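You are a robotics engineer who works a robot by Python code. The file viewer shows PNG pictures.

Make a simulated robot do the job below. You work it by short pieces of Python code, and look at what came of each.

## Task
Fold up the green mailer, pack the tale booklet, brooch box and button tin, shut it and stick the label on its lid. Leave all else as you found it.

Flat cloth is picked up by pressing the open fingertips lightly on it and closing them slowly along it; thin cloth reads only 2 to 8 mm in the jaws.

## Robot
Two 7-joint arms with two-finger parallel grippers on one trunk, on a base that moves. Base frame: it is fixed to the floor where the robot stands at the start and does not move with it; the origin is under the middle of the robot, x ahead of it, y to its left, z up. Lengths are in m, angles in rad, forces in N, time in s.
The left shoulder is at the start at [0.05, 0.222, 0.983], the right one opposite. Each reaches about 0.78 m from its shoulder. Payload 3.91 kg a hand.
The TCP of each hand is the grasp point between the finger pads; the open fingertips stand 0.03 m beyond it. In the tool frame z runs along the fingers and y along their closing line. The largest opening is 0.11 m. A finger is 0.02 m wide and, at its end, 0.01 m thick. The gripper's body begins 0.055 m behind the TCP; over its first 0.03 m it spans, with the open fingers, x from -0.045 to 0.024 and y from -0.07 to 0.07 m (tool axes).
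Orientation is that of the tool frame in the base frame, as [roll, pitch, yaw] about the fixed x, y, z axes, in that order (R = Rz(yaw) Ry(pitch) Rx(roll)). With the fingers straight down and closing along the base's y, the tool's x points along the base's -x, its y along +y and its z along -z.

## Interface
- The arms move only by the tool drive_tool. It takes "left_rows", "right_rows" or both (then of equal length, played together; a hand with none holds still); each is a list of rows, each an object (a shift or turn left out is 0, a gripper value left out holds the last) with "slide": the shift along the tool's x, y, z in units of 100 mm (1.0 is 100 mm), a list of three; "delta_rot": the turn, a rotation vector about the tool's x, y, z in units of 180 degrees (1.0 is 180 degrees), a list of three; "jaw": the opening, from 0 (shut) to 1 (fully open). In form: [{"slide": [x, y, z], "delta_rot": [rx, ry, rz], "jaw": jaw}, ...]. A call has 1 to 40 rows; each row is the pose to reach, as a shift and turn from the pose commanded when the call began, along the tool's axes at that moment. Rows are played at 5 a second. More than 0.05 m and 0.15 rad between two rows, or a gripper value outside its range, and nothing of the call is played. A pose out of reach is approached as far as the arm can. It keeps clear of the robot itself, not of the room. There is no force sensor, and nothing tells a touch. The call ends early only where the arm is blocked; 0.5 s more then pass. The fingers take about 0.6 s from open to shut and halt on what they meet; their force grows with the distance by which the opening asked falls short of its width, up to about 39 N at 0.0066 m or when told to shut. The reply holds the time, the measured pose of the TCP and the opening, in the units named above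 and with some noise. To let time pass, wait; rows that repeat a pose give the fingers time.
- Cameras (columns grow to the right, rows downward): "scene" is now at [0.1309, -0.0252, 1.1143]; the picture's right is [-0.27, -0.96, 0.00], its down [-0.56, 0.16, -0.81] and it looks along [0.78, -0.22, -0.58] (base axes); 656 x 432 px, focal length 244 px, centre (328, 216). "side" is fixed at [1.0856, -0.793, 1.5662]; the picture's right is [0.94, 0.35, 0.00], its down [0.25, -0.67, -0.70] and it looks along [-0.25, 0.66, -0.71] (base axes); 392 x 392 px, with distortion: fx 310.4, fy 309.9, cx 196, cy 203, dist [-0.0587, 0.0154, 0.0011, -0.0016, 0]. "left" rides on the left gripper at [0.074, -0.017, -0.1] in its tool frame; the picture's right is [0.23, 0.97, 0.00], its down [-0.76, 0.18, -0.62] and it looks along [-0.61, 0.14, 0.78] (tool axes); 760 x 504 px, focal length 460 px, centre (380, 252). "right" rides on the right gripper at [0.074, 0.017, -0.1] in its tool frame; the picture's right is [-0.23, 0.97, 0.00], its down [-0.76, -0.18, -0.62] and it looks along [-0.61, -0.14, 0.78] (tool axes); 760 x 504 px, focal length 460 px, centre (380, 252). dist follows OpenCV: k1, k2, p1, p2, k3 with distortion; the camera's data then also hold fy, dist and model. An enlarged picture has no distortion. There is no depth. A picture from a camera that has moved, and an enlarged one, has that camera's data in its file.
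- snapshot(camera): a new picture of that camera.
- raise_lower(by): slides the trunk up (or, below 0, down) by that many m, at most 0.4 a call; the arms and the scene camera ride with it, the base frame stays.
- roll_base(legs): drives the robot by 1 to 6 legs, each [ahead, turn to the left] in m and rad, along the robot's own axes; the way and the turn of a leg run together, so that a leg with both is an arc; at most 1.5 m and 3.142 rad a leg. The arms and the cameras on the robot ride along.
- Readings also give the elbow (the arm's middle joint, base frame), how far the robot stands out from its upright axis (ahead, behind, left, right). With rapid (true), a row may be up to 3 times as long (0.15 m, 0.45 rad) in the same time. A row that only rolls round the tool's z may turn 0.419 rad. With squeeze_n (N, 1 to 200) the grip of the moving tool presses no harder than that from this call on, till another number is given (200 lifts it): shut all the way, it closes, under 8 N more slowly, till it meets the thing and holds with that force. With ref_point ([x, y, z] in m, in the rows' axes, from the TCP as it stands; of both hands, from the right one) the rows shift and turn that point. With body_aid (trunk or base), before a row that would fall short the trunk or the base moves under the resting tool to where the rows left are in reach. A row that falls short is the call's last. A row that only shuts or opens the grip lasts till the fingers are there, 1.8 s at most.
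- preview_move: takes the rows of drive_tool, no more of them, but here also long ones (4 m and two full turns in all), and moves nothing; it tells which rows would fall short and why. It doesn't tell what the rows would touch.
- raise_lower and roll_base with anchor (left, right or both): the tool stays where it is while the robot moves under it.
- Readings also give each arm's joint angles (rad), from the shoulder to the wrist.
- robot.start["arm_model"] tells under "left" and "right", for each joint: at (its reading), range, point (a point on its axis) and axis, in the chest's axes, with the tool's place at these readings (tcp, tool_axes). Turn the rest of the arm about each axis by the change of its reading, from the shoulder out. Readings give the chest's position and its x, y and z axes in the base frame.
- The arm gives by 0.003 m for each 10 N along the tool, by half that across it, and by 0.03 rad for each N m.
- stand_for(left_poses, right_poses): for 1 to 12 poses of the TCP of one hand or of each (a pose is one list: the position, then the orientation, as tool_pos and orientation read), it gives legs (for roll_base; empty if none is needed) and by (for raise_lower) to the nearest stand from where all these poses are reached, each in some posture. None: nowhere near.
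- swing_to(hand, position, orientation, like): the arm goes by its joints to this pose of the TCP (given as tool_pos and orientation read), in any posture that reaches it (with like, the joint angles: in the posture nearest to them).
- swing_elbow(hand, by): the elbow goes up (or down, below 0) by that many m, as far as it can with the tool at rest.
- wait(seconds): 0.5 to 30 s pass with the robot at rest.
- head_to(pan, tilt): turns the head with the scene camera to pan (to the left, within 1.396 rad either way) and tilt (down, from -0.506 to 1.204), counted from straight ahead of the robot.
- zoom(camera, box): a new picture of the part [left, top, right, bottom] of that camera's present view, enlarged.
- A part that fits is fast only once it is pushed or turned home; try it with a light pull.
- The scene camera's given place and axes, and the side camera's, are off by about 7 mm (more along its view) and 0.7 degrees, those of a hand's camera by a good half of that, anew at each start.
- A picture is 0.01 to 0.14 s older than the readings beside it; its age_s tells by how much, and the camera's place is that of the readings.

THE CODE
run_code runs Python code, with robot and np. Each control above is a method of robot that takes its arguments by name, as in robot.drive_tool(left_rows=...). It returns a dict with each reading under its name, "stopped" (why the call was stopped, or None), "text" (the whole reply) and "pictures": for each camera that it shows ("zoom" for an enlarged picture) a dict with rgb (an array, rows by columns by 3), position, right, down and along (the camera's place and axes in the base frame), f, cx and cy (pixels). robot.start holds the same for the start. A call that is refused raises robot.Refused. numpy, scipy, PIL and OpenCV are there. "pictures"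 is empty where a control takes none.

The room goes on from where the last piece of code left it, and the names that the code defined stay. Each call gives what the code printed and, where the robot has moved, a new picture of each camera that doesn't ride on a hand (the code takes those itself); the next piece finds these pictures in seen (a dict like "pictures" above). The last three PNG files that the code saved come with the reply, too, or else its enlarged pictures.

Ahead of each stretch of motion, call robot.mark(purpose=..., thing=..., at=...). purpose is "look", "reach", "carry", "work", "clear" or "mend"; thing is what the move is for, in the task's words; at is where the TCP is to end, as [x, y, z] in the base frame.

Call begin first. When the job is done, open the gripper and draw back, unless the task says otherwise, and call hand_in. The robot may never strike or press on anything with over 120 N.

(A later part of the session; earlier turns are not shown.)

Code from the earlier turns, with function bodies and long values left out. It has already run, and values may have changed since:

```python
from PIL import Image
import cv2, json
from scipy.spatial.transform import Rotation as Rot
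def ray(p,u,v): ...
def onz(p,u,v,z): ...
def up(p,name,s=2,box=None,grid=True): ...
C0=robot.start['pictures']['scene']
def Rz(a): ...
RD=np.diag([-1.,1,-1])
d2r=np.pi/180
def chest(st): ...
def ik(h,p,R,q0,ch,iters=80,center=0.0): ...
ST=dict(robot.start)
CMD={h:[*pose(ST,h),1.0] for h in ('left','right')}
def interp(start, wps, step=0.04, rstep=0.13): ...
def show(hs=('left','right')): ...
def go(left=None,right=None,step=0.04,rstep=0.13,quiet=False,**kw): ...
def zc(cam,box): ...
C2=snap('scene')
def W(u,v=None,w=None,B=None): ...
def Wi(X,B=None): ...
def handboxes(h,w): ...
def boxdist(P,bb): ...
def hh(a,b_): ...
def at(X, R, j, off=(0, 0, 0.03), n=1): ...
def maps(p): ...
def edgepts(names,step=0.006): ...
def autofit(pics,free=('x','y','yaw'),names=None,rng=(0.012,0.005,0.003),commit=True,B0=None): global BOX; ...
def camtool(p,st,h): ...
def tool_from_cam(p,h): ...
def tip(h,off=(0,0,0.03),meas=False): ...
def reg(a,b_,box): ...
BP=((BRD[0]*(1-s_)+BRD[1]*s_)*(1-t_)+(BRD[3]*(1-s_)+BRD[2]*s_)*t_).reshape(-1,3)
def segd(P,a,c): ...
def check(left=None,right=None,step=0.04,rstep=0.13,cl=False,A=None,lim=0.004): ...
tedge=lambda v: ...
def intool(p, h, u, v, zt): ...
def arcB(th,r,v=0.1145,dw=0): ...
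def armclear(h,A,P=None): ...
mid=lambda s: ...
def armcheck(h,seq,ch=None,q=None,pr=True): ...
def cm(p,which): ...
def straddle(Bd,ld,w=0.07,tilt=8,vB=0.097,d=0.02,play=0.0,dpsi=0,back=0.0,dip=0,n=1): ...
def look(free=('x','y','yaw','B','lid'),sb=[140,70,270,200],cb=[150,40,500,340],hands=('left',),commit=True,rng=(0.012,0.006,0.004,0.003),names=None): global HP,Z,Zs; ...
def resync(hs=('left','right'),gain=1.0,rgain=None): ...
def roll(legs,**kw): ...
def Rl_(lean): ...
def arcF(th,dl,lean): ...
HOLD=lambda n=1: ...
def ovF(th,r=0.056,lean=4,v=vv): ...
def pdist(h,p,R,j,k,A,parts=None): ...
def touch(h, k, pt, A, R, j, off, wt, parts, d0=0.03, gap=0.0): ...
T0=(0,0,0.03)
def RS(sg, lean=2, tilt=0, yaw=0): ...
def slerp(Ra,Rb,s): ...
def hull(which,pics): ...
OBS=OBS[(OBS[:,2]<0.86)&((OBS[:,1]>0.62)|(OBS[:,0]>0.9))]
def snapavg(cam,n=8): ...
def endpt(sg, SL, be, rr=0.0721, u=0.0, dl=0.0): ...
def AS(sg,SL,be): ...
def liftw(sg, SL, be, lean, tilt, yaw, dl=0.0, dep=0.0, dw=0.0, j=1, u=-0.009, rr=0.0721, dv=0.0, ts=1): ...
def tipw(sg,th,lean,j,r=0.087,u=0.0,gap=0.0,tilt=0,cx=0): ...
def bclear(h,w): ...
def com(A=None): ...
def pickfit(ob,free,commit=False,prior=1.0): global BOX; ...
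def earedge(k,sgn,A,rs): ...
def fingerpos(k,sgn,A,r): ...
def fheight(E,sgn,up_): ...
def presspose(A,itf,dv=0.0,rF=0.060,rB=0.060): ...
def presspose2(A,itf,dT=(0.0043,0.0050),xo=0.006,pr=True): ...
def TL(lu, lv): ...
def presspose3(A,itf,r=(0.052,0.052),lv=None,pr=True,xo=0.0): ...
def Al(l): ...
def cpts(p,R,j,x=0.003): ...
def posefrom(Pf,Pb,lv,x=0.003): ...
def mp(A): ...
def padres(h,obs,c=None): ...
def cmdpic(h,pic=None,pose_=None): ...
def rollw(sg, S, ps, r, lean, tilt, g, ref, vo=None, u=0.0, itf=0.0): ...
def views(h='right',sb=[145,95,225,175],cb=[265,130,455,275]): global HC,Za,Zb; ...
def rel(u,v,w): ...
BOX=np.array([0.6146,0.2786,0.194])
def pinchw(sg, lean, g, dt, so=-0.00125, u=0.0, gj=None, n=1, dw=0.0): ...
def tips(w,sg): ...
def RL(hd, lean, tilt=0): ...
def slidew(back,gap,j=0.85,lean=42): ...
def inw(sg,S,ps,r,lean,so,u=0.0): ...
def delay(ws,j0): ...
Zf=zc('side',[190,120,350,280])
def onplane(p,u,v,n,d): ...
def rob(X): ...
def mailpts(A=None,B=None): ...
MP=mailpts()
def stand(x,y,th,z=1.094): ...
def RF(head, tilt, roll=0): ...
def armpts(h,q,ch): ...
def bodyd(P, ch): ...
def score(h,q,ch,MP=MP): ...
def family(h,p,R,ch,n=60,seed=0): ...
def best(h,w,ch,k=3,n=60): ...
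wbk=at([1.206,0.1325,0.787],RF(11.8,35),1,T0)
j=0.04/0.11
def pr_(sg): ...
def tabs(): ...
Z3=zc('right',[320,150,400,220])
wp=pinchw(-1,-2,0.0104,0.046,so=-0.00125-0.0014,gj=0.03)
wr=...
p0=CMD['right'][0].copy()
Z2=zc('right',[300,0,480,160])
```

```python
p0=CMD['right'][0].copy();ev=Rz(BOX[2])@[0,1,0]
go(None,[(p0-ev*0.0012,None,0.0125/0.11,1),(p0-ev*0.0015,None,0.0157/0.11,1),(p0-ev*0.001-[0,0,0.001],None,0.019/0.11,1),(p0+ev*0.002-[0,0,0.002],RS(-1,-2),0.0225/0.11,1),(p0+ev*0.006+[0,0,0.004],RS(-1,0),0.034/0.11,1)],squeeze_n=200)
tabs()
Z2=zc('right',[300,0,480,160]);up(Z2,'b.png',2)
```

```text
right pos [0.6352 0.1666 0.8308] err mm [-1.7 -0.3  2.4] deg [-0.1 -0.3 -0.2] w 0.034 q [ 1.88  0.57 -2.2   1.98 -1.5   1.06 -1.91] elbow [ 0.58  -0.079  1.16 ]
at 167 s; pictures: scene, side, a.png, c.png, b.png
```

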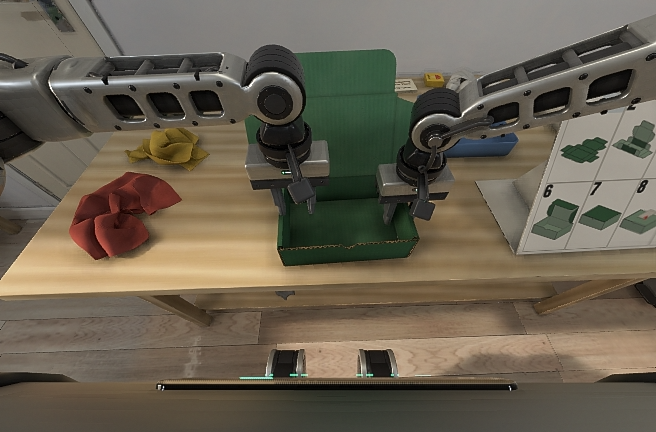

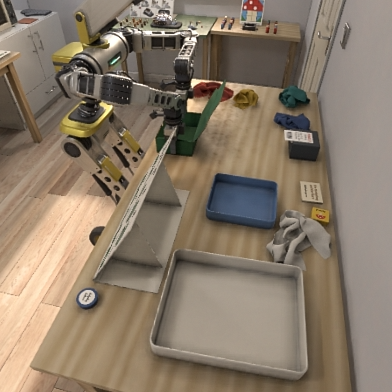

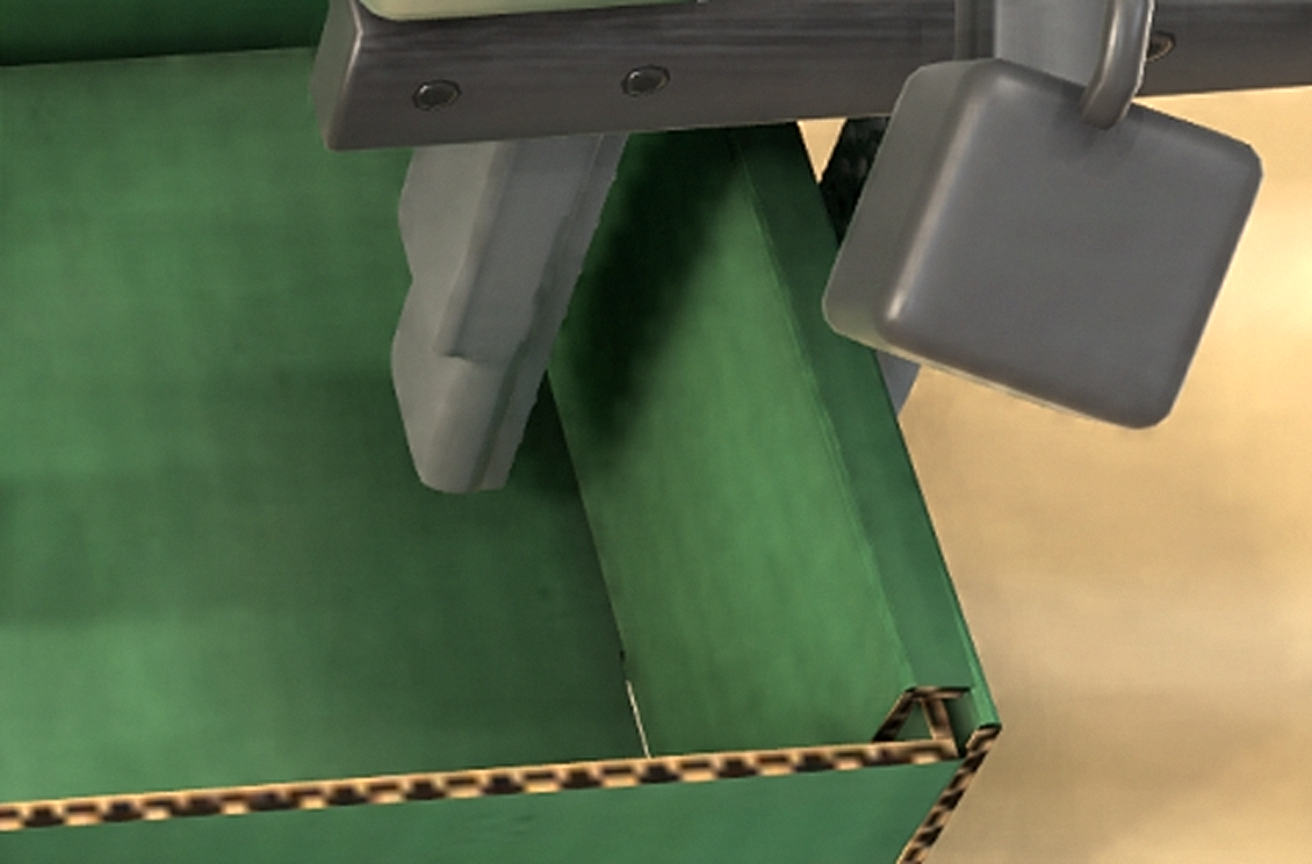

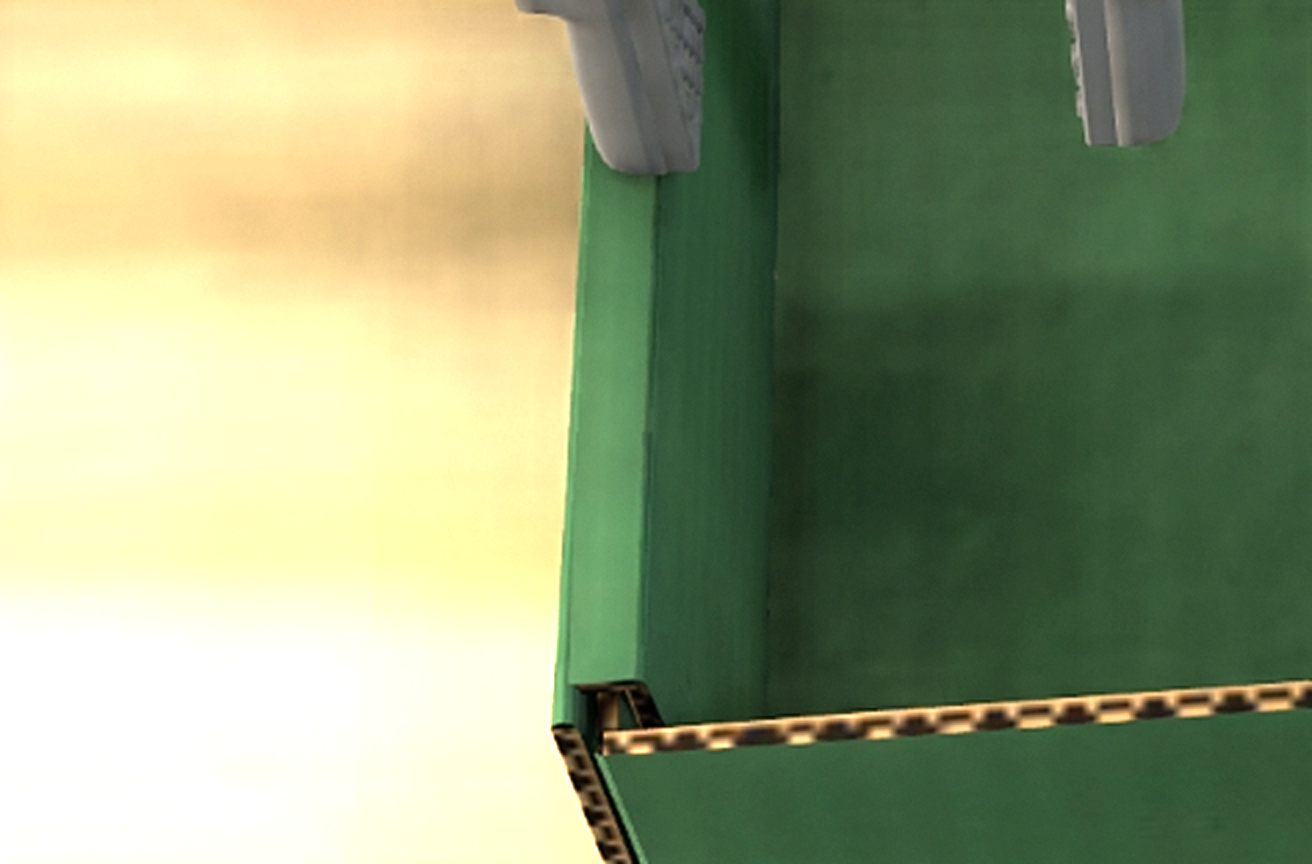

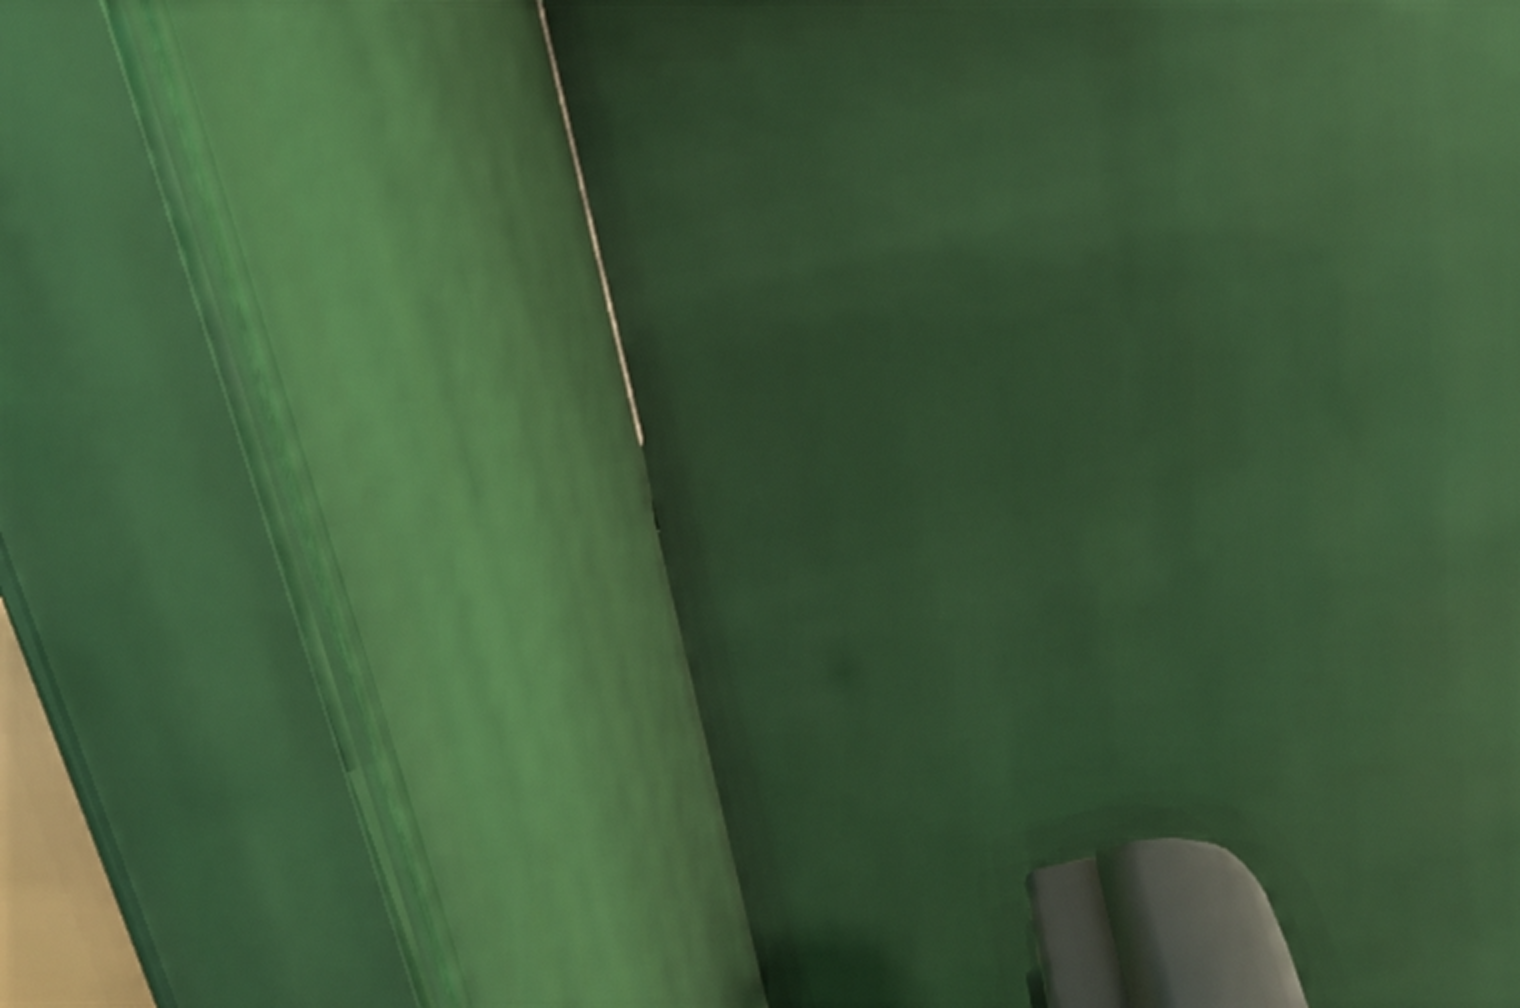

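```python
wr=[at(W(0,-0.111,0.060),RS(-1,0),j,T0),at(W(0,-0.103,0.083),RS(-1,0),j,T0),at(W(0,-0.087,0.079),RS(-1,0),j,T0),at(W(0,-0.0855,0.0605),RS(-1,0),j,T0,2)]
robot.mark(purpose='work',thing='green mailer (press the tabs home)',at=wr[-1][0].tolist())
go(None,wr,step=0.05)
tabs()
Z2=zc('right',[270,0,350,60]);Z3=zc('right',[320,150,400,220])
Image.fromarray(np.clip(np.vstack([Z2['rgb'],Z3['rgb']]).astype(float)*2,0,255).astype(np.uint8)).save('b.png')
```

```text
right pos [0.6317 0.195  0.8829] err mm [-0.2  2.4  9.4] deg [-0.6 -0.5 -0.1] w 0.0401 q [ 1.97  0.51 -2.11  1.98 -1.37  1.15 -1.89] elbow [ 0.577 -0.061  1.19 ]
at 168 s; pictures: scene, side, a.png, c.png, b.png
```

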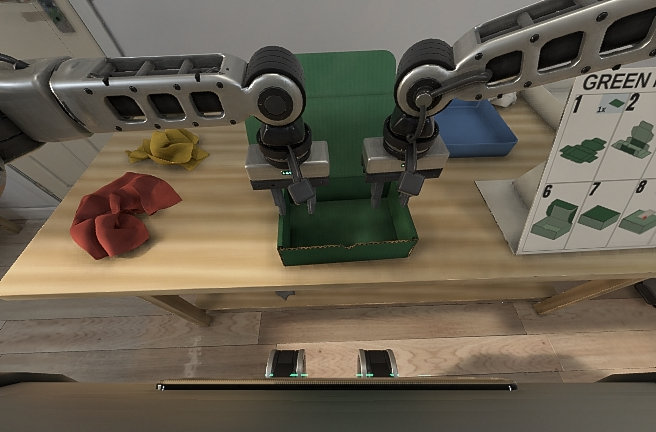

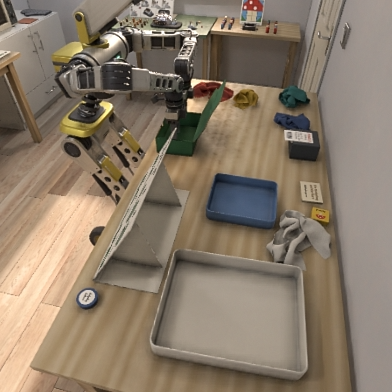

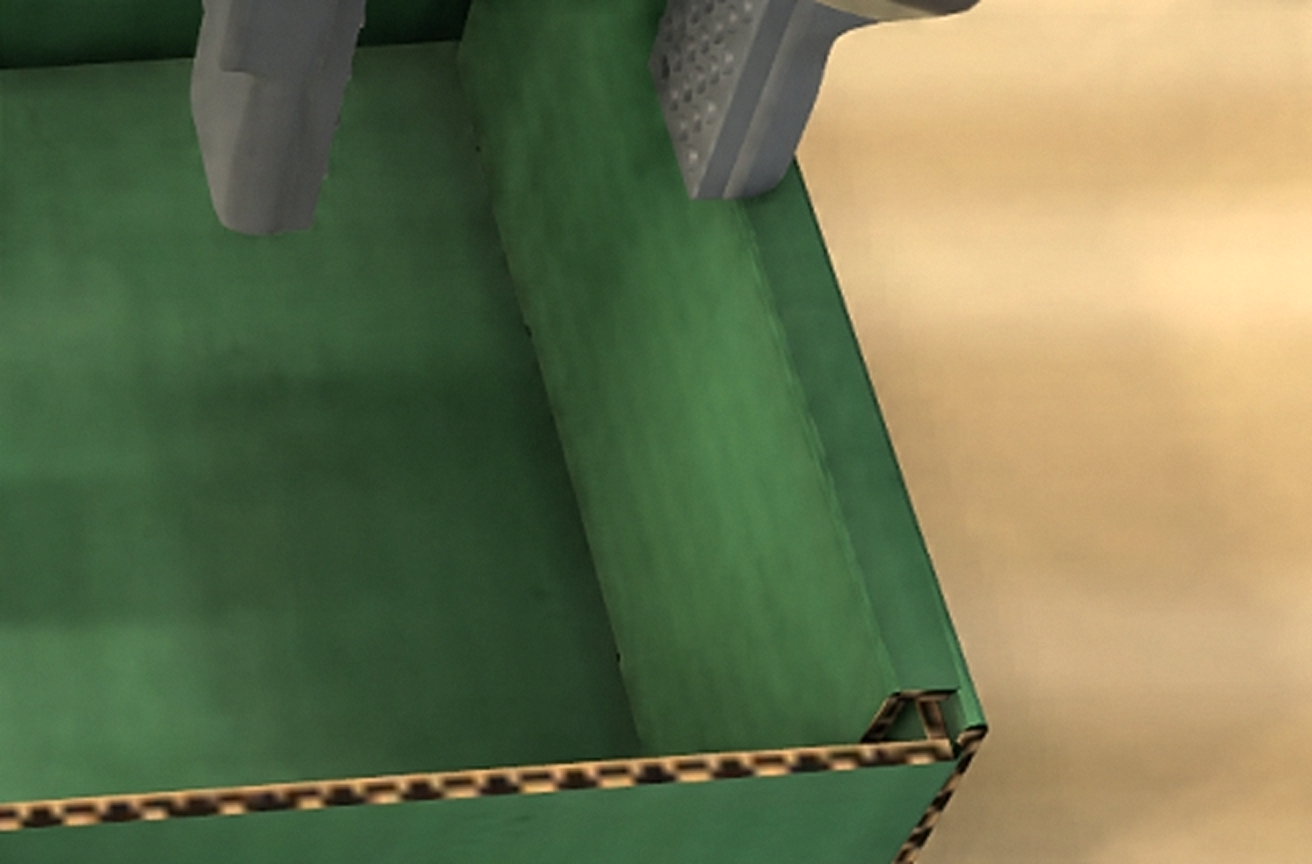

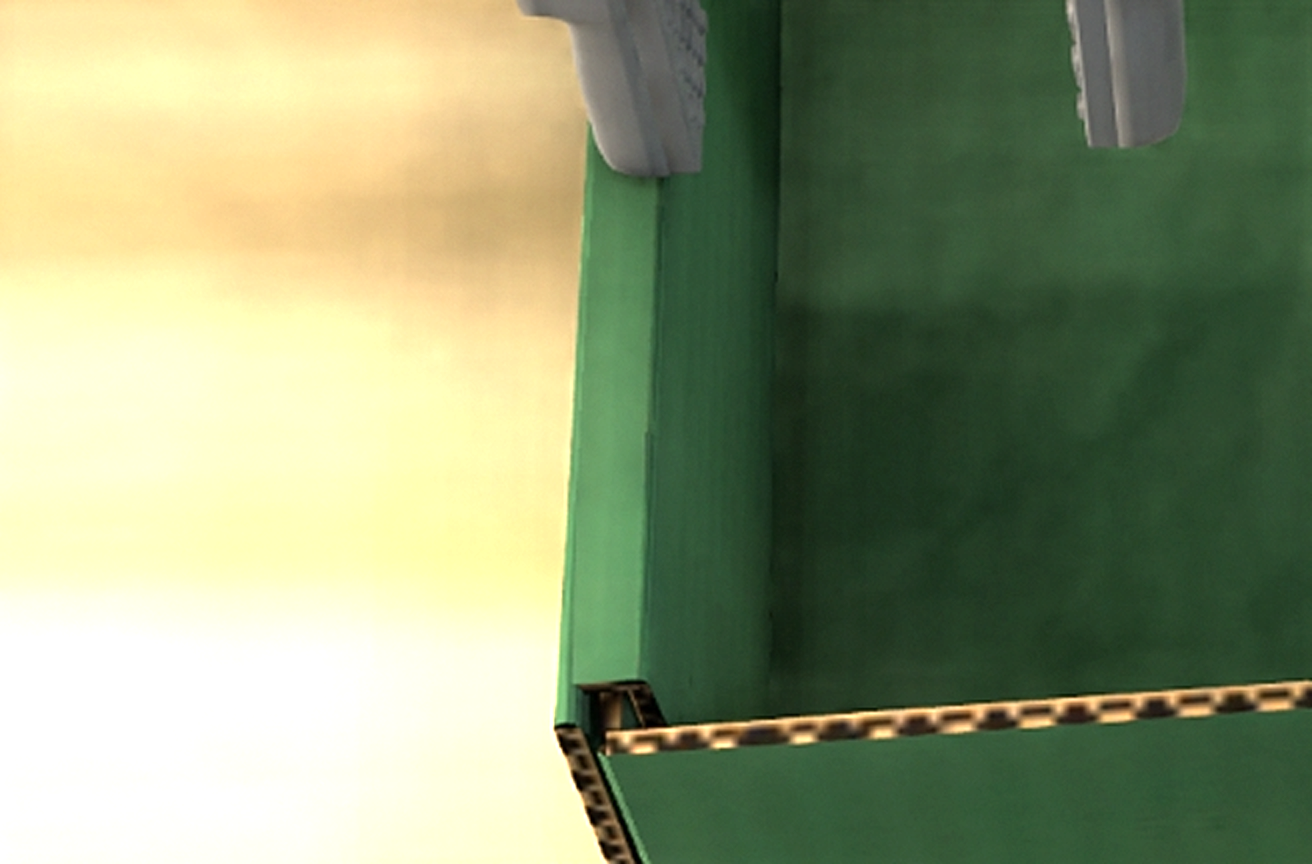

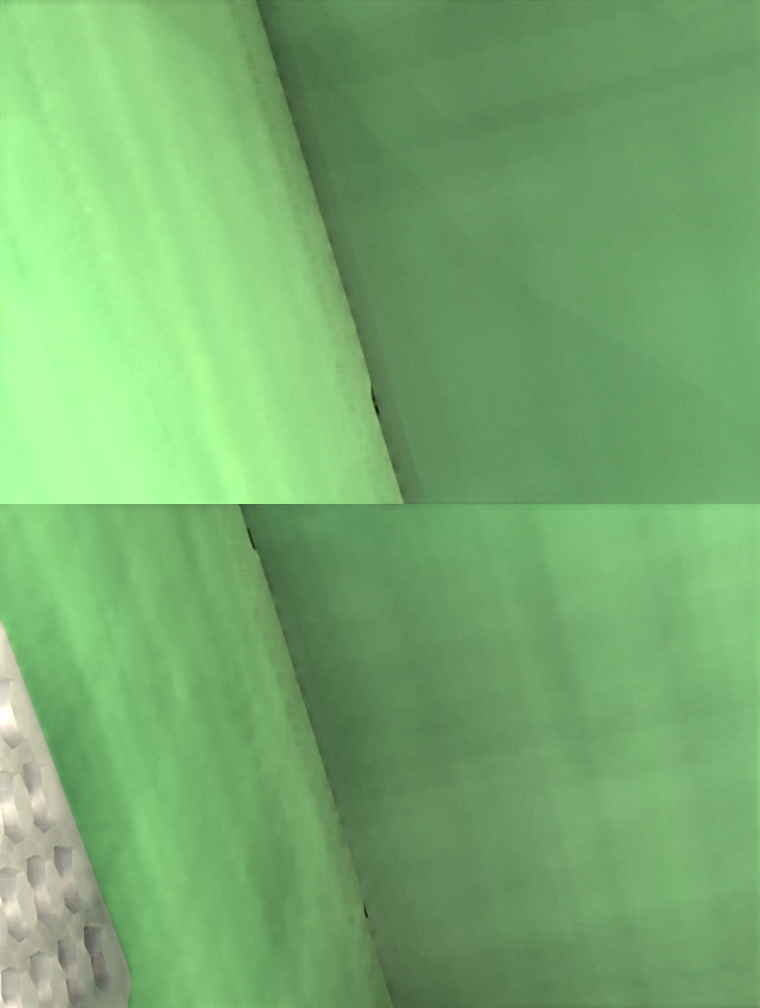

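```python
for k in ('C0','C1','C2','C4'):
    p=globals()[k];print(k,np.round(p['position'],3),np.round(p['along'],2),p['rgb'].shape,p.get('cam'))
up(C0,'a.png',2);Zk=zc('scene',[150,250,560,432]);up(Zk,'b.png',2);up(C2,'c.png',2)
```

```text
C0 [ 0.131 -0.025  1.114] [ 0.78 -0.22 -0.58] (432, 656, 3) scene
C1 [ 0.123 -0.02   1.235] [ 0.78 -0.21 -0.59] (432, 656, 3) scene
C2 [0.406 0.277 1.21 ] [ 0.57  0.07 -0.82] (432, 656, 3) scene
C4 [0.406 0.275 1.215] [ 0.57  0.08 -0.82] (432, 656, 3) scene
at 168 s; pictures: a.png, b.png, c.png
```

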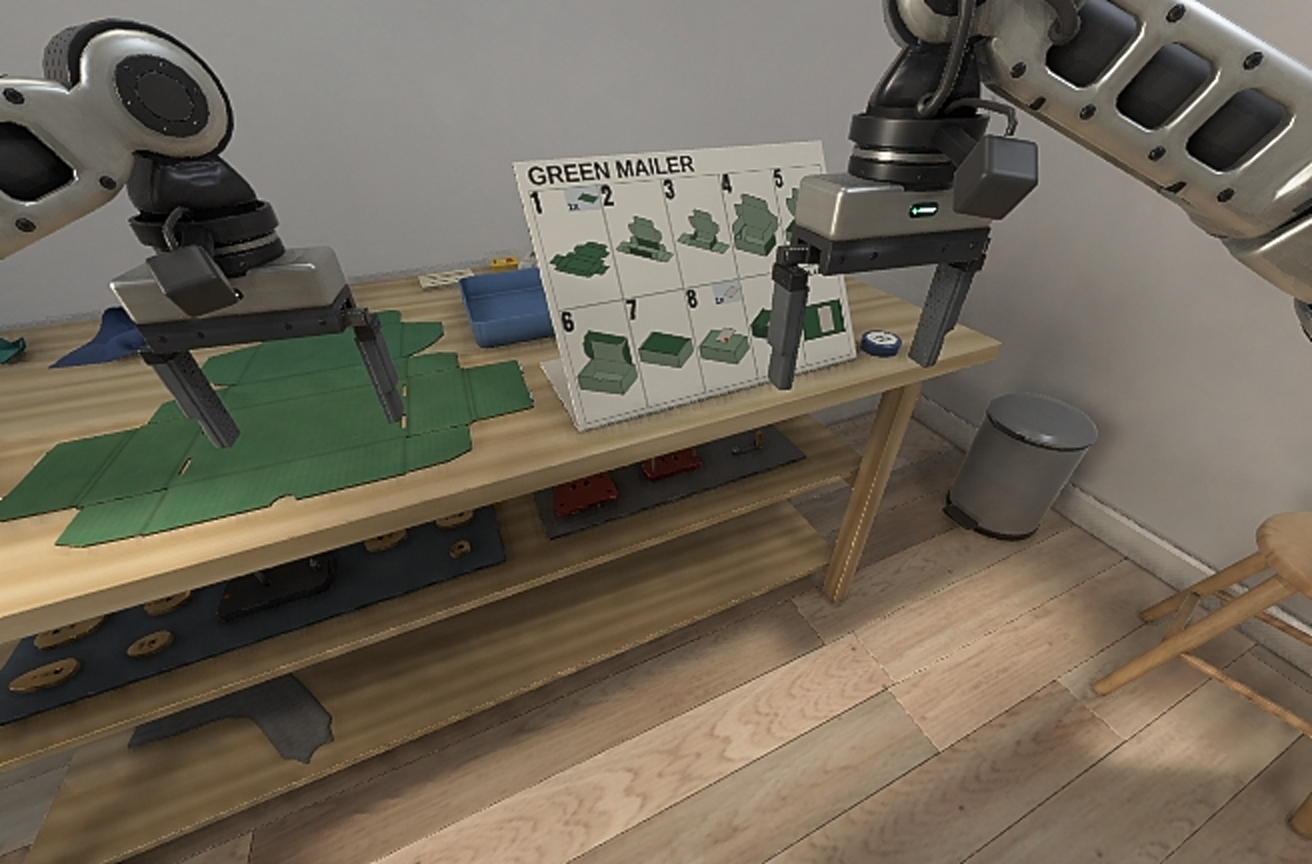

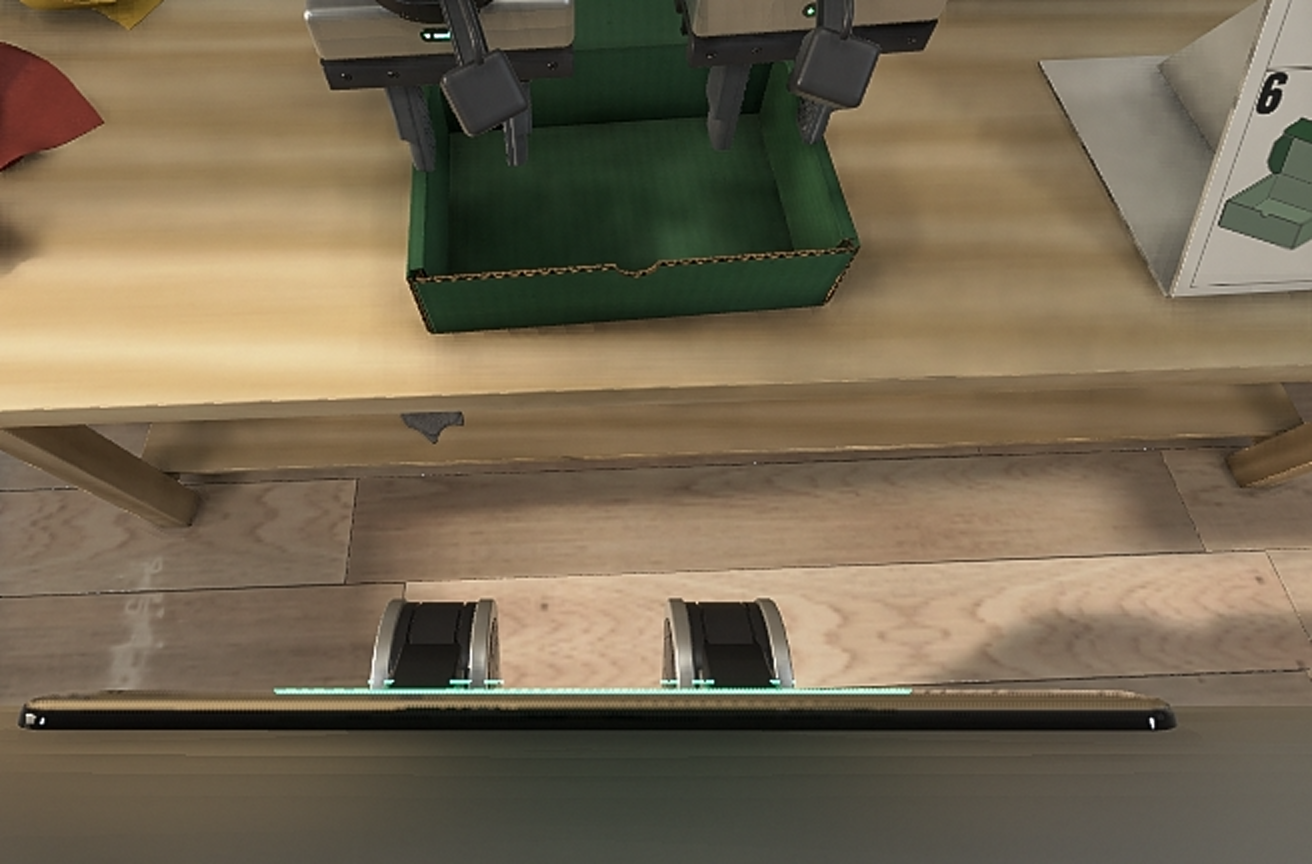

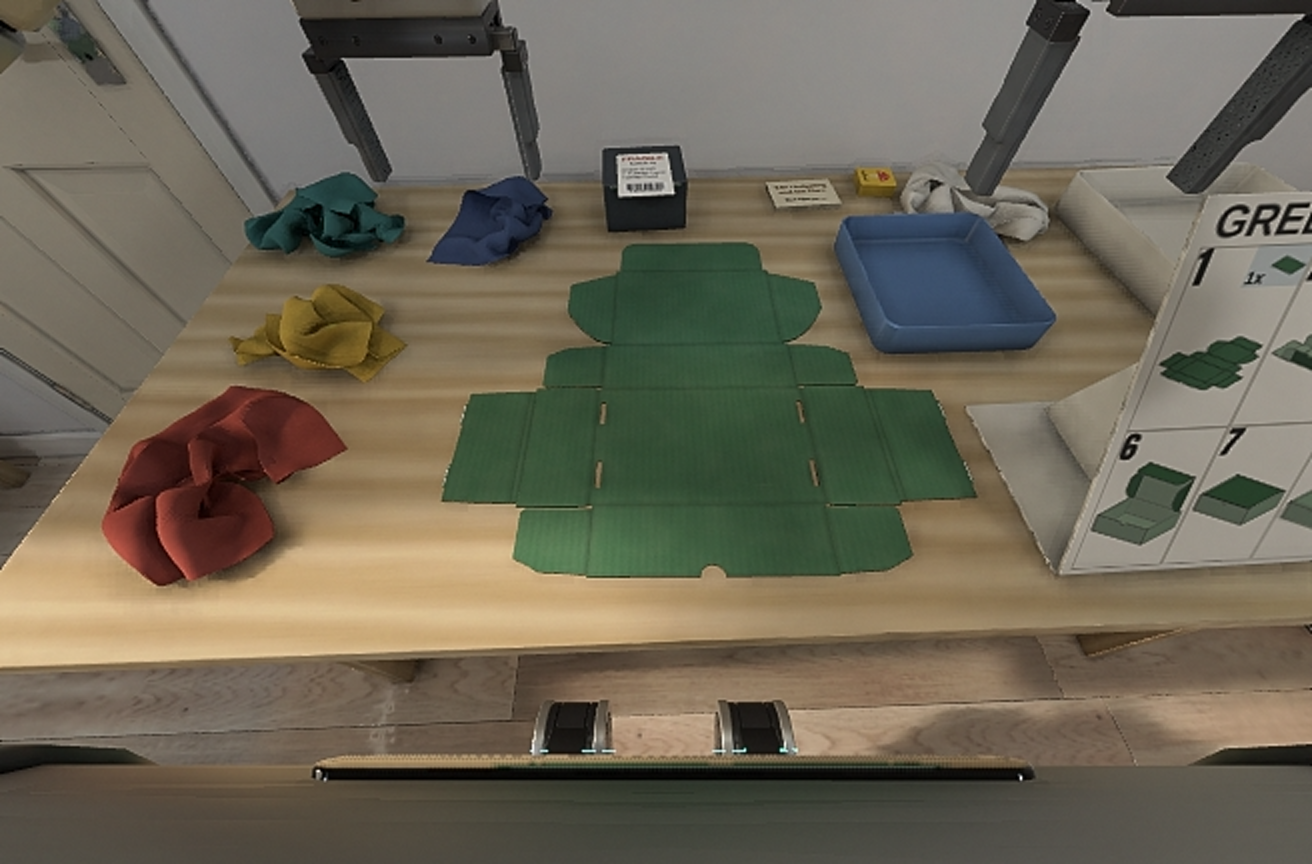

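```python
E0=np.array([0.5462,-0.0381,0]);en=np.array([np.cos(8.35*d2r),np.sin(8.35*d2r),0]);edist=lambda x,y:-(np.array([x,y,0])-E0)@en
def rl(p,u,v):
    o,d=ray(p,u/2,v/2);return (o-E0)@en,o[2],d@en/d[2]
for nm,a,b_ in (('low',rl(C0,450,718),rl(Zk,640,455)),):
    z=(b_[0]-a[0]+a[2]*a[1]-b_[2]*b_[1])/(a[2]-b_[2]);print(nm,'z',z,'inset',a[0]+a[2]*(z-a[1]))
a=rl(C0,430,606);print('mid',[(z,round(a[0]+a[2]*(z-a[1]),3)) for z in (0.38,0.42,0.46,0.5)])
print('leg foot',[((onz(C0,u/2,v/2,0)-E0)@en).round(3) for u,v in [(835,604),(846,598),(823,590)]])
print('stool',[onz(C0,u/2,v/2,0).round(2) for u,v in [(1100,693),(1145,620),(1300,835)]])
print('shelf ends',onz(C0,795/2,503/2,0.2),[onz(C0,815/2,417/2,z).round(3) for z in (0.42,0.46,0.5)])
def legs_path(s,legs,n=12):
    x,y,t=s;o=[]
    for a,b_ in legs:
        for i in range(n):
            x+=a/n*np.cos(t+b_/n/2);y+=a/n*np.sin(t+b_/n/2);t+=b_/n;o.append((x,y,t))
    return np.array(o)
HIP=np.array([(-0.137,-0.19),(0.045,-0.185),(0.045,0.185),(-0.137,0.19)]);KNEE=np.array([(0.207,-0.18),(0.207,0.18)])
def margins(s):
    x,y,t=s;f=lambda P:min(edist(*(Rz(t)[:2,:2]@p+[x,y])) for p in P)
    return f(HIP),f(KNEE)+0.10
LG=[(0.045,1.6),(-0.275,0.0),(0.125,-0.56)]
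P_=legs_path(ST['robot x, y, heading'],LG);M=np.array([margins(s) for s in P_])
for i in (11,23,35): print(P_[i].round(3),np.degrees(P_[i][2]).round(1),edist(*P_[i][:2]).round(3),M[i-11:i+1].min(0).round(3),(stand(P_[i][0],P_[i][1],P_[i][2]/d2r)[0]+Rz(P_[i][2])@[0.05,-0.222,0]).round(3))
```

```text
low z 0.1453838456351837 inset 0.138080877065413
mid [(0.38, np.float64(0.211)), (0.42, np.float64(0.177)), (0.46, np.float64(0.143)), (0.5, np.float64(0.11))]
leg foot [np.float64(0.109), np.float64(0.112), np.float64(0.156)]
stool [array([ 0.39, -1.13,  0.  ]), array([ 0.5 , -1.42,  0.  ]), array([ 0.1 , -1.23,  0.  ])]
shelf ends [ 0.9417 -0.6344  0.2   ] [array([ 1.013, -0.689,  0.42 ]), array([ 0.963, -0.651,  0.46 ]), array([ 0.912, -0.613,  0.5  ])]
[0.261 0.289 1.72 ] 98.5 0.235 [0.045 0.07 ] [0.473 0.371 1.094]
[0.301 0.017 1.72 ] 98.5 0.234 [0.044 0.155] [0.514 0.1   1.094]
[0.318 0.139 1.16 ] 66.5 0.2 [0.02  0.038] [0.541 0.097 1.094]
at 168 s; pictures: none, as the robot has not moved
```

```python
def RH(cam,tilt,head):
    # camera side at heading cam (deg, base frame) when upright; fingers then tilted toward heading head by tilt
    ax=np.array([np.sin(head*d2r),-np.cos(head*d2r),0])
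    return Rot.from_rotvec(ax*tilt*d2r).as_matrix()@Rz((cam-180)*d2r)@RD
print(np.abs(RH(11.8,35,11.8)-RF(11.8,35)).max())
def boxpts(c,hs,yaw,n=8):
    g=[np.linspace(-a,a,max(2,int(2*a/0.012))) for a in hs];G=np.stack(np.meshgrid(*g),-1).reshape(-1,3);G=G[(np.abs(G)>np.array(hs)-1e-9).any(1)]
    return G@Rz(yaw*d2r).T+c
TRAY=np.array([onz(Zf,u/3,v/3,0.835) for u,v in [(190,392),(638,458),(612,752),(112,655)]]);print(TRAY.round(3))
TP=np.vstack([np.linspace(TRAY[i],TRAY[(i+1)%4],25) for i in range(4)])
DP=boxpts([1.135,0.383,0.818],(0.052,0.06,0.038),10.5)
def track(h,items,q=None,pr=True,every=0,MP_=None):
    q=np.array(ST[h+'_joint angles']) if q is None else q;o=[];MP_=MP if MP_ is None else MP_;ALL=np.vstack([BP,TP,DP,OBS[::4]])
    for i,(s,ch) in enumerate(items):
        q0=q;q,e=ik(h,s[0],s[1],q,ch);sc=score(h,q,ch,MP_);bx=handboxes(h,s[2]*0.11).values()
        Q=(MP_-s[0])@s[1];dm=min(boxdist(Q,bb).min() for bb in bx);Q=(ALL-s[0])@s[1];do=min(boxdist(Q,bb).min() for bb in bx)
        o.append((-e,)+sc[:4]+(dm,do,-np.abs(q-q0).max()))
        if every and i%every==every-1: print('   ',i,q.round(2),'elbow',sc[4].round(2),np.round(o[-1],3))
    o=np.array(o);m=o.min(0)
    if pr: print(h,len(items),'rows: ik %.4f arm-board %.3f arm-mailer %.3f body %.3f lim %.2f hand-mailer %.3f hand-things %.3f dq %.2f'%tuple(m),'\n    q',q.round(2),'elbow',sc[4].round(3))
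    return q
def onch(seq,ch): return [(s,ch) for s in seq]
def chs(P,z=1.094): return [stand(x,y,t/d2r,z) for x,y,t in P]
ch0=chest(ST);MP=mailpts()
A1=at([1.00,0.125,1.06],RF(11.8,55),1,T0)
WR=[at(W(0,-0.088,0.095),RS(-1,0),0.4,T0),at([0.645,0.15,0.96],RH(150,5,5),0.5,T0),at([0.72,0.115,1.04],RH(100,20,5),0.7,T0),at([0.85,0.11,1.07],RH(50,38,8),0.9,T0),A1]
sq=interp(CMD['right'],WR,0.05,0.148)
q1=track('right',onch(sq,ch0),every=5)
q2=track('right',[(A1,c) for c in chs(P_)],q1,every=6)
chP=chs(P_)[-1]
sq2=interp(A1[:3],[at([1.13,0.12,0.90],RF(11.8,40),1,T0),at([1.185,0.128,0.82],RF(11.8,35),1,T0),wbk],0.04,0.13)
q3=track('right',onch(sq2,chP),q2,every=2)
```

```text
3.0531133177191805e-16
[[ 0.856  0.051  0.835]
 [ 1.078  0.085  0.835]
 [ 1.102 -0.11   0.835]
 [ 0.881 -0.135  0.835]]
    4 [ 2.21  0.67 -2.08  2.03 -1.22  1.27 -1.45] elbow [ 0.53 -0.11  1.23] [-0.     0.173  0.175  0.173  0.482  0.081  0.148 -0.118]
    9 [ 2.38  0.75 -2.12  1.97 -1.23  1.28 -0.95] elbow [ 0.5  -0.13  1.25] [-0.     0.193  0.216  0.183  0.442  0.071  0.133 -0.101]
    14 [ 2.43  0.74 -2.18  1.82 -1.31  1.19 -0.45] elbow [ 0.49 -0.13  1.26] [-0.     0.196  0.23   0.202  0.389  0.093  0.124 -0.098]
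    19 [ 2.37  0.66 -2.23  1.61 -1.46  0.98  0.13] elbow [ 0.51 -0.11  1.26] [-0.     0.177  0.209  0.217  0.335  0.063  0.128 -0.126]
    24 [ 2.11  0.51 -2.21  1.2  -1.54  0.65  0.58] elbow [ 0.56 -0.07  1.22] [-0.     0.124  0.16   0.212  0.358  0.104  0.145 -0.099]
right 26 rows: ik -0.0000 arm-board 0.114 arm-mailer 0.130 body 0.172 lim 0.34 hand-mailer 0.024 hand-things 0.121 dq -0.13 
    q [ 2.05  0.46 -2.2   1.08 -1.55  0.59  0.67] elbow [ 0.572 -0.051  1.21 ]
    5 [ 2.91  2.08 -2.    1.86 -2.35  1.56  0.26] elbow [ 0.66 -0.01  0.97] [-0.    -0.017  0.102  0.291  0.057  0.116  0.144 -0.304]
    11 [ 2.3   2.38 -0.3   1.48 -2.63  1.83 -0.6 ] elbow [0.71 0.24 0.97] [-0.     0.137 -0.012  0.233  0.18   0.116  0.144 -0.266]
    17 [ 2.67  2.34 -0.77  1.9  -2.74  1.95 -0.34] elbow [0.73 0.17 0.93] [-0.     0.113 -0.04   0.246  0.062  0.116  0.144 -0.084]
    23 [ 2.81  2.36 -1.26  2.11 -2.83  1.96  0.05] elbow [0.75 0.06 0.91] [-0.     0.05   0.009  0.246  0.03   0.116  0.144 -0.088]
    29 [ 2.91  2.31 -1.59  2.17 -2.7   1.95  0.2 ] elbow [0.75 0.03 0.91] [-0.     0.022  0.043  0.255  0.056  0.116  0.144 -0.054]
    35 [ 2.94  2.22 -1.9   2.22 -2.54  1.89  0.41] elbow [ 0.76 -0.03  0.93] [-0.    -0.021  0.089  0.27   0.03   0.116  0.144 -0.05 ]
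right 36 rows: ik -0.0001 arm-board -0.021 arm-mailer -0.042 body 0.233 lim 0.03 hand-mailer 0.116 hand-things 0.144 dq -0.36 
    q [ 2.94  2.22 -1.9   2.22 -2.54  1.89  0.41] elbow [ 0.757 -0.027  0.93 ]
    1 [ 2.91  2.27 -1.97  2.04 -2.57  1.73  0.35] elbow [ 0.75 -0.03  0.92] [-0.    -0.023  0.084  0.262  0.057  0.123  0.146 -0.096]
    3 [ 2.91  2.26 -2.06  1.81 -2.58  1.59  0.31] elbow [ 0.75 -0.03  0.92] [-0.    -0.021  0.084  0.263  0.052  0.136  0.111 -0.12 ]
    5 [ 2.94  2.19 -2.18  1.53 -2.54  1.43  0.27] elbow [ 0.76 -0.02  0.93] [-0.    -0.018  0.086  0.273  0.03   0.159  0.079 -0.149]
    7 [ 2.94  2.07 -2.4   1.23 -2.4   1.21  0.3 ] elbow [ 0.78 -0.02  0.96] [-0.    -0.017  0.085  0.29   0.03   0.188  0.057 -0.16 ]
    9 [ 2.94  2.06 -2.54  1.06 -2.29  0.98  0.25] elbow [ 0.78 -0.02  0.96] [-0.033 -0.016  0.084  0.29   0.03   0.232  0.037 -0.102]
right 10 rows: ik -0.0329 arm-board -0.023 arm-mailer 0.083 body 0.261 lim 0.03 hand-mailer 0.118 hand-things 0.037 dq -0.16 
    q [ 2.94  2.06 -2.54  1.06 -2.29  0.98  0.25] elbow [ 0.783 -0.02   0.964]
at 168 s; pictures: none, as the robot has not moved
```

```python
BOX[:]=[0.6158,0.2745,0.194]
B2=BOX.copy();B2[:2]+=Rz(BOX[2])[:2,:2]@[0.0,0.11];MP2=mailpts(B=B2)
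def torob(w,c0,c1):
    # the pose that, ridden from chest c0 to chest c1, becomes w
    Rr=c0[1]@c1[1].T;return (Rr@(w[0]-c1[0])+c0[0],Rr@w[1],w[2],1)
def plan(LG,A1,pr=True):
    P_=legs_path(ST['robot x, y, heading'],LG);chP=chs(P_)[-1];c0=stand(ST['robot x, y, heading'][0],ST['robot x, y, heading'][1],ST['robot x, y, heading'][2]/d2r)
    H0=torob(A1,c0,chP);return P_,chP,c0,H0
A1=at([1.03,0.13,1.095],RF(11.8,58),1,T0)
P_,chP,c0,H0=plan(LG,A1);print(H0[0].round(3),H0[1][:,2].round(2))
hd=np.degrees(np.arctan2(H0[1][1,2],H0[1][0,2]));print(hd)
WR=[at(W(0,-0.088,0.097),RS(-1,0),0.4,T0),at([0.63,0.12,0.96],RH(155,4,hd),0.5,T0),at([0.635,0.03,1.04],RH(105,14,hd),0.6,T0),at([0.64,-0.10,1.085],RH(50,28,hd),0.8,T0),at([0.63,-0.23,1.095],RH(0,43,hd),0.9,T0),H0]
sq=interp(CMD['right'],WR,0.05,0.148)
q1=track('right',onch(sq,ch0),every=6)
rid=[(torob(A1,c,chP),c) for c in chs(P_)];track('right',rid,q1,MP_=MP2)
sq2=interp(A1[:3],[at([1.14,0.12,0.91],RF(11.8,42),1,T0),at([1.185,0.128,0.82],RF(11.8,35),1,T0),wbk],0.04,0.13)
q3=track('right',onch(sq2,chP),q1,every=3,MP_=MP2)
def carry(w0,B,tl=35): return [(w0[0]+[-0.01,0,0.03],w0[1],w0[2],1),at([1.08,0.2,0.98],RF(11.5,tl),w0[2],T0),at(W([0.26,-0.06,0.285],B=B),RF(11.1,tl),w0[2],T0),at(W([0.15,-0.02,0.285],B=B),RF(11.1,tl),w0[2],T0),at(W([0.075,0.0,0.2],B=B),RF(11.1,tl),w0[2],T0),at(W([0.04,0.0,0.09],B=B),RF(11.1,tl-3),w0[2],T0),at(W([0.038,0.0,0.007],B=B),RF(11.1,30),w0[2],T0)]
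sq3=interp(wbk[:3],carry(wbk,B2),0.05,0.13)
q4=track('right',onch(sq3,chP),q3,every=3,MP_=MP2)
```

```text
[ 0.572 -0.343  1.111] [ 0.57 -0.63 -0.53]
-47.78761069360563
    5 [ 2.29  0.75 -2.11  2.07 -1.18  1.37 -1.45] elbow [ 0.51 -0.13  1.24] [-0.     0.179  0.197  0.17   0.44   0.103  0.136 -0.092]
    11 [ 2.57  0.9  -2.21  2.1  -1.19  1.56 -0.86] elbow [ 0.45 -0.17  1.25] [-0.     0.213  0.271  0.172  0.357  0.145  0.096 -0.093]
    17 [ 2.85  1.15 -2.36  2.12 -1.4   1.76 -0.28] elbow [ 0.39 -0.22  1.22] [-0.     0.232  0.307  0.191  0.121  0.249  0.072 -0.092]
    23 [ 2.94  1.51 -2.3   2.15 -1.84  1.98  0.13] elbow [ 0.37 -0.25  1.12] [-0.006  0.246  0.307  0.223  0.03   0.316  0.114 -0.086]
    29 [ 2.94  1.95 -2.04  2.16 -2.36  1.98  0.3 ] elbow [ 0.33 -0.24  1.  ] [-0.001  0.277  0.307  0.268  0.03   0.41   0.127 -0.062]
right 33 rows: ik -0.0170 arm-board 0.143 arm-mailer 0.131 body 0.167 lim 0.03 hand-mailer 0.026 hand-things 0.059 dq -0.11 
    q [ 2.94  2.11 -1.92  2.1  -2.53  1.82  0.43] elbow [ 0.322 -0.227  0.96 ]
right 36 rows: ik -0.0001 arm-board -0.023 arm-mailer -0.058 body 0.287 lim 0.03 hand-mailer 0.078 hand-things 0.042 dq -0.01 
    q [ 2.94  2.11 -1.9   2.09 -2.53  1.81  0.41] elbow [ 0.776 -0.029  0.959]
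    2 [ 2.9   2.2  -2.01  1.86 -2.56  1.61  0.35] elbow [ 0.76 -0.03  0.94] [-0.    -0.025  0.182  0.274  0.07   0.23   0.16  -0.09 ]
    5 [ 2.93  2.17 -2.18  1.5  -2.53  1.39  0.28] elbow [ 0.77 -0.02  0.94] [-0.    -0.019  0.177  0.277  0.038  0.243  0.093 -0.135]
    8 [ 2.94  2.   -2.54  1.09 -2.29  1.08  0.3 ] elbow [ 0.79 -0.02  0.98] [-0.008 -0.017  0.176  0.297  0.03   0.268  0.041 -0.129]
right 10 rows: ik -0.0329 arm-board -0.025 arm-mailer 0.175 body 0.273 lim 0.03 hand-mailer 0.220 hand-things 0.037 dq -0.15 
    q [ 2.94  2.06 -2.54  1.06 -2.29  0.98  0.25] elbow [ 0.783 -0.02   0.964]
    2 [ 2.89  1.95 -2.46  1.32 -2.32  1.29  0.46] elbow [ 0.79 -0.02  0.99] [-0.    -0.023  0.181  0.303  0.078  0.239  0.087 -0.142]
    5 [ 2.88  1.87 -2.33  1.65 -2.29  1.64  0.66] elbow [ 0.8  -0.02  1.02] [-0.    -0.025  0.184  0.31   0.085  0.2    0.134 -0.107]
    8 [ 2.92  1.58 -2.54  1.94 -2.04  1.75  1.19] elbow [ 0.82 -0.01  1.1 ] [-0.     0.015  0.143  0.284  0.03   0.106  0.211 -0.197]
    11 [ 2.73  1.04 -2.43  1.98 -1.65  1.63  1.64] elbow [0.8  0.07 1.24] [-0.     0.117  0.162  0.218  0.132  0.077  0.266 -0.169]
    14 [ 2.67  0.78 -2.28  2.12 -1.43  1.64  2.  ] elbow [0.77 0.12 1.29] [-0.     0.154  0.203  0.154  0.288  0.037  0.275 -0.113]
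    17 [ 2.48  0.53 -2.24  2.27 -1.44  1.5   2.42] elbow [0.74 0.2  1.29] [-0.     0.173  0.19   0.111  0.247  0.056  0.206 -0.141]
    20 [ 2.2   0.35 -2.33  2.31 -1.66  1.34  2.75] elbow [0.72 0.28 1.25] [-0.     0.175  0.147  0.111  0.207  0.036  0.172 -0.108]
right 23 rows: ik -0.0190 arm-board -0.026 arm-mailer 0.079 body 0.106 lim 0.03 hand-mailer 0.003 hand-things 0.047 dq -0.20 
    q [ 1.97  0.27 -2.44  2.22 -1.88  1.25  2.9 ] elbow [0.712 0.32  1.194]
at 168 s; pictures: none, as the robot has not moved
```

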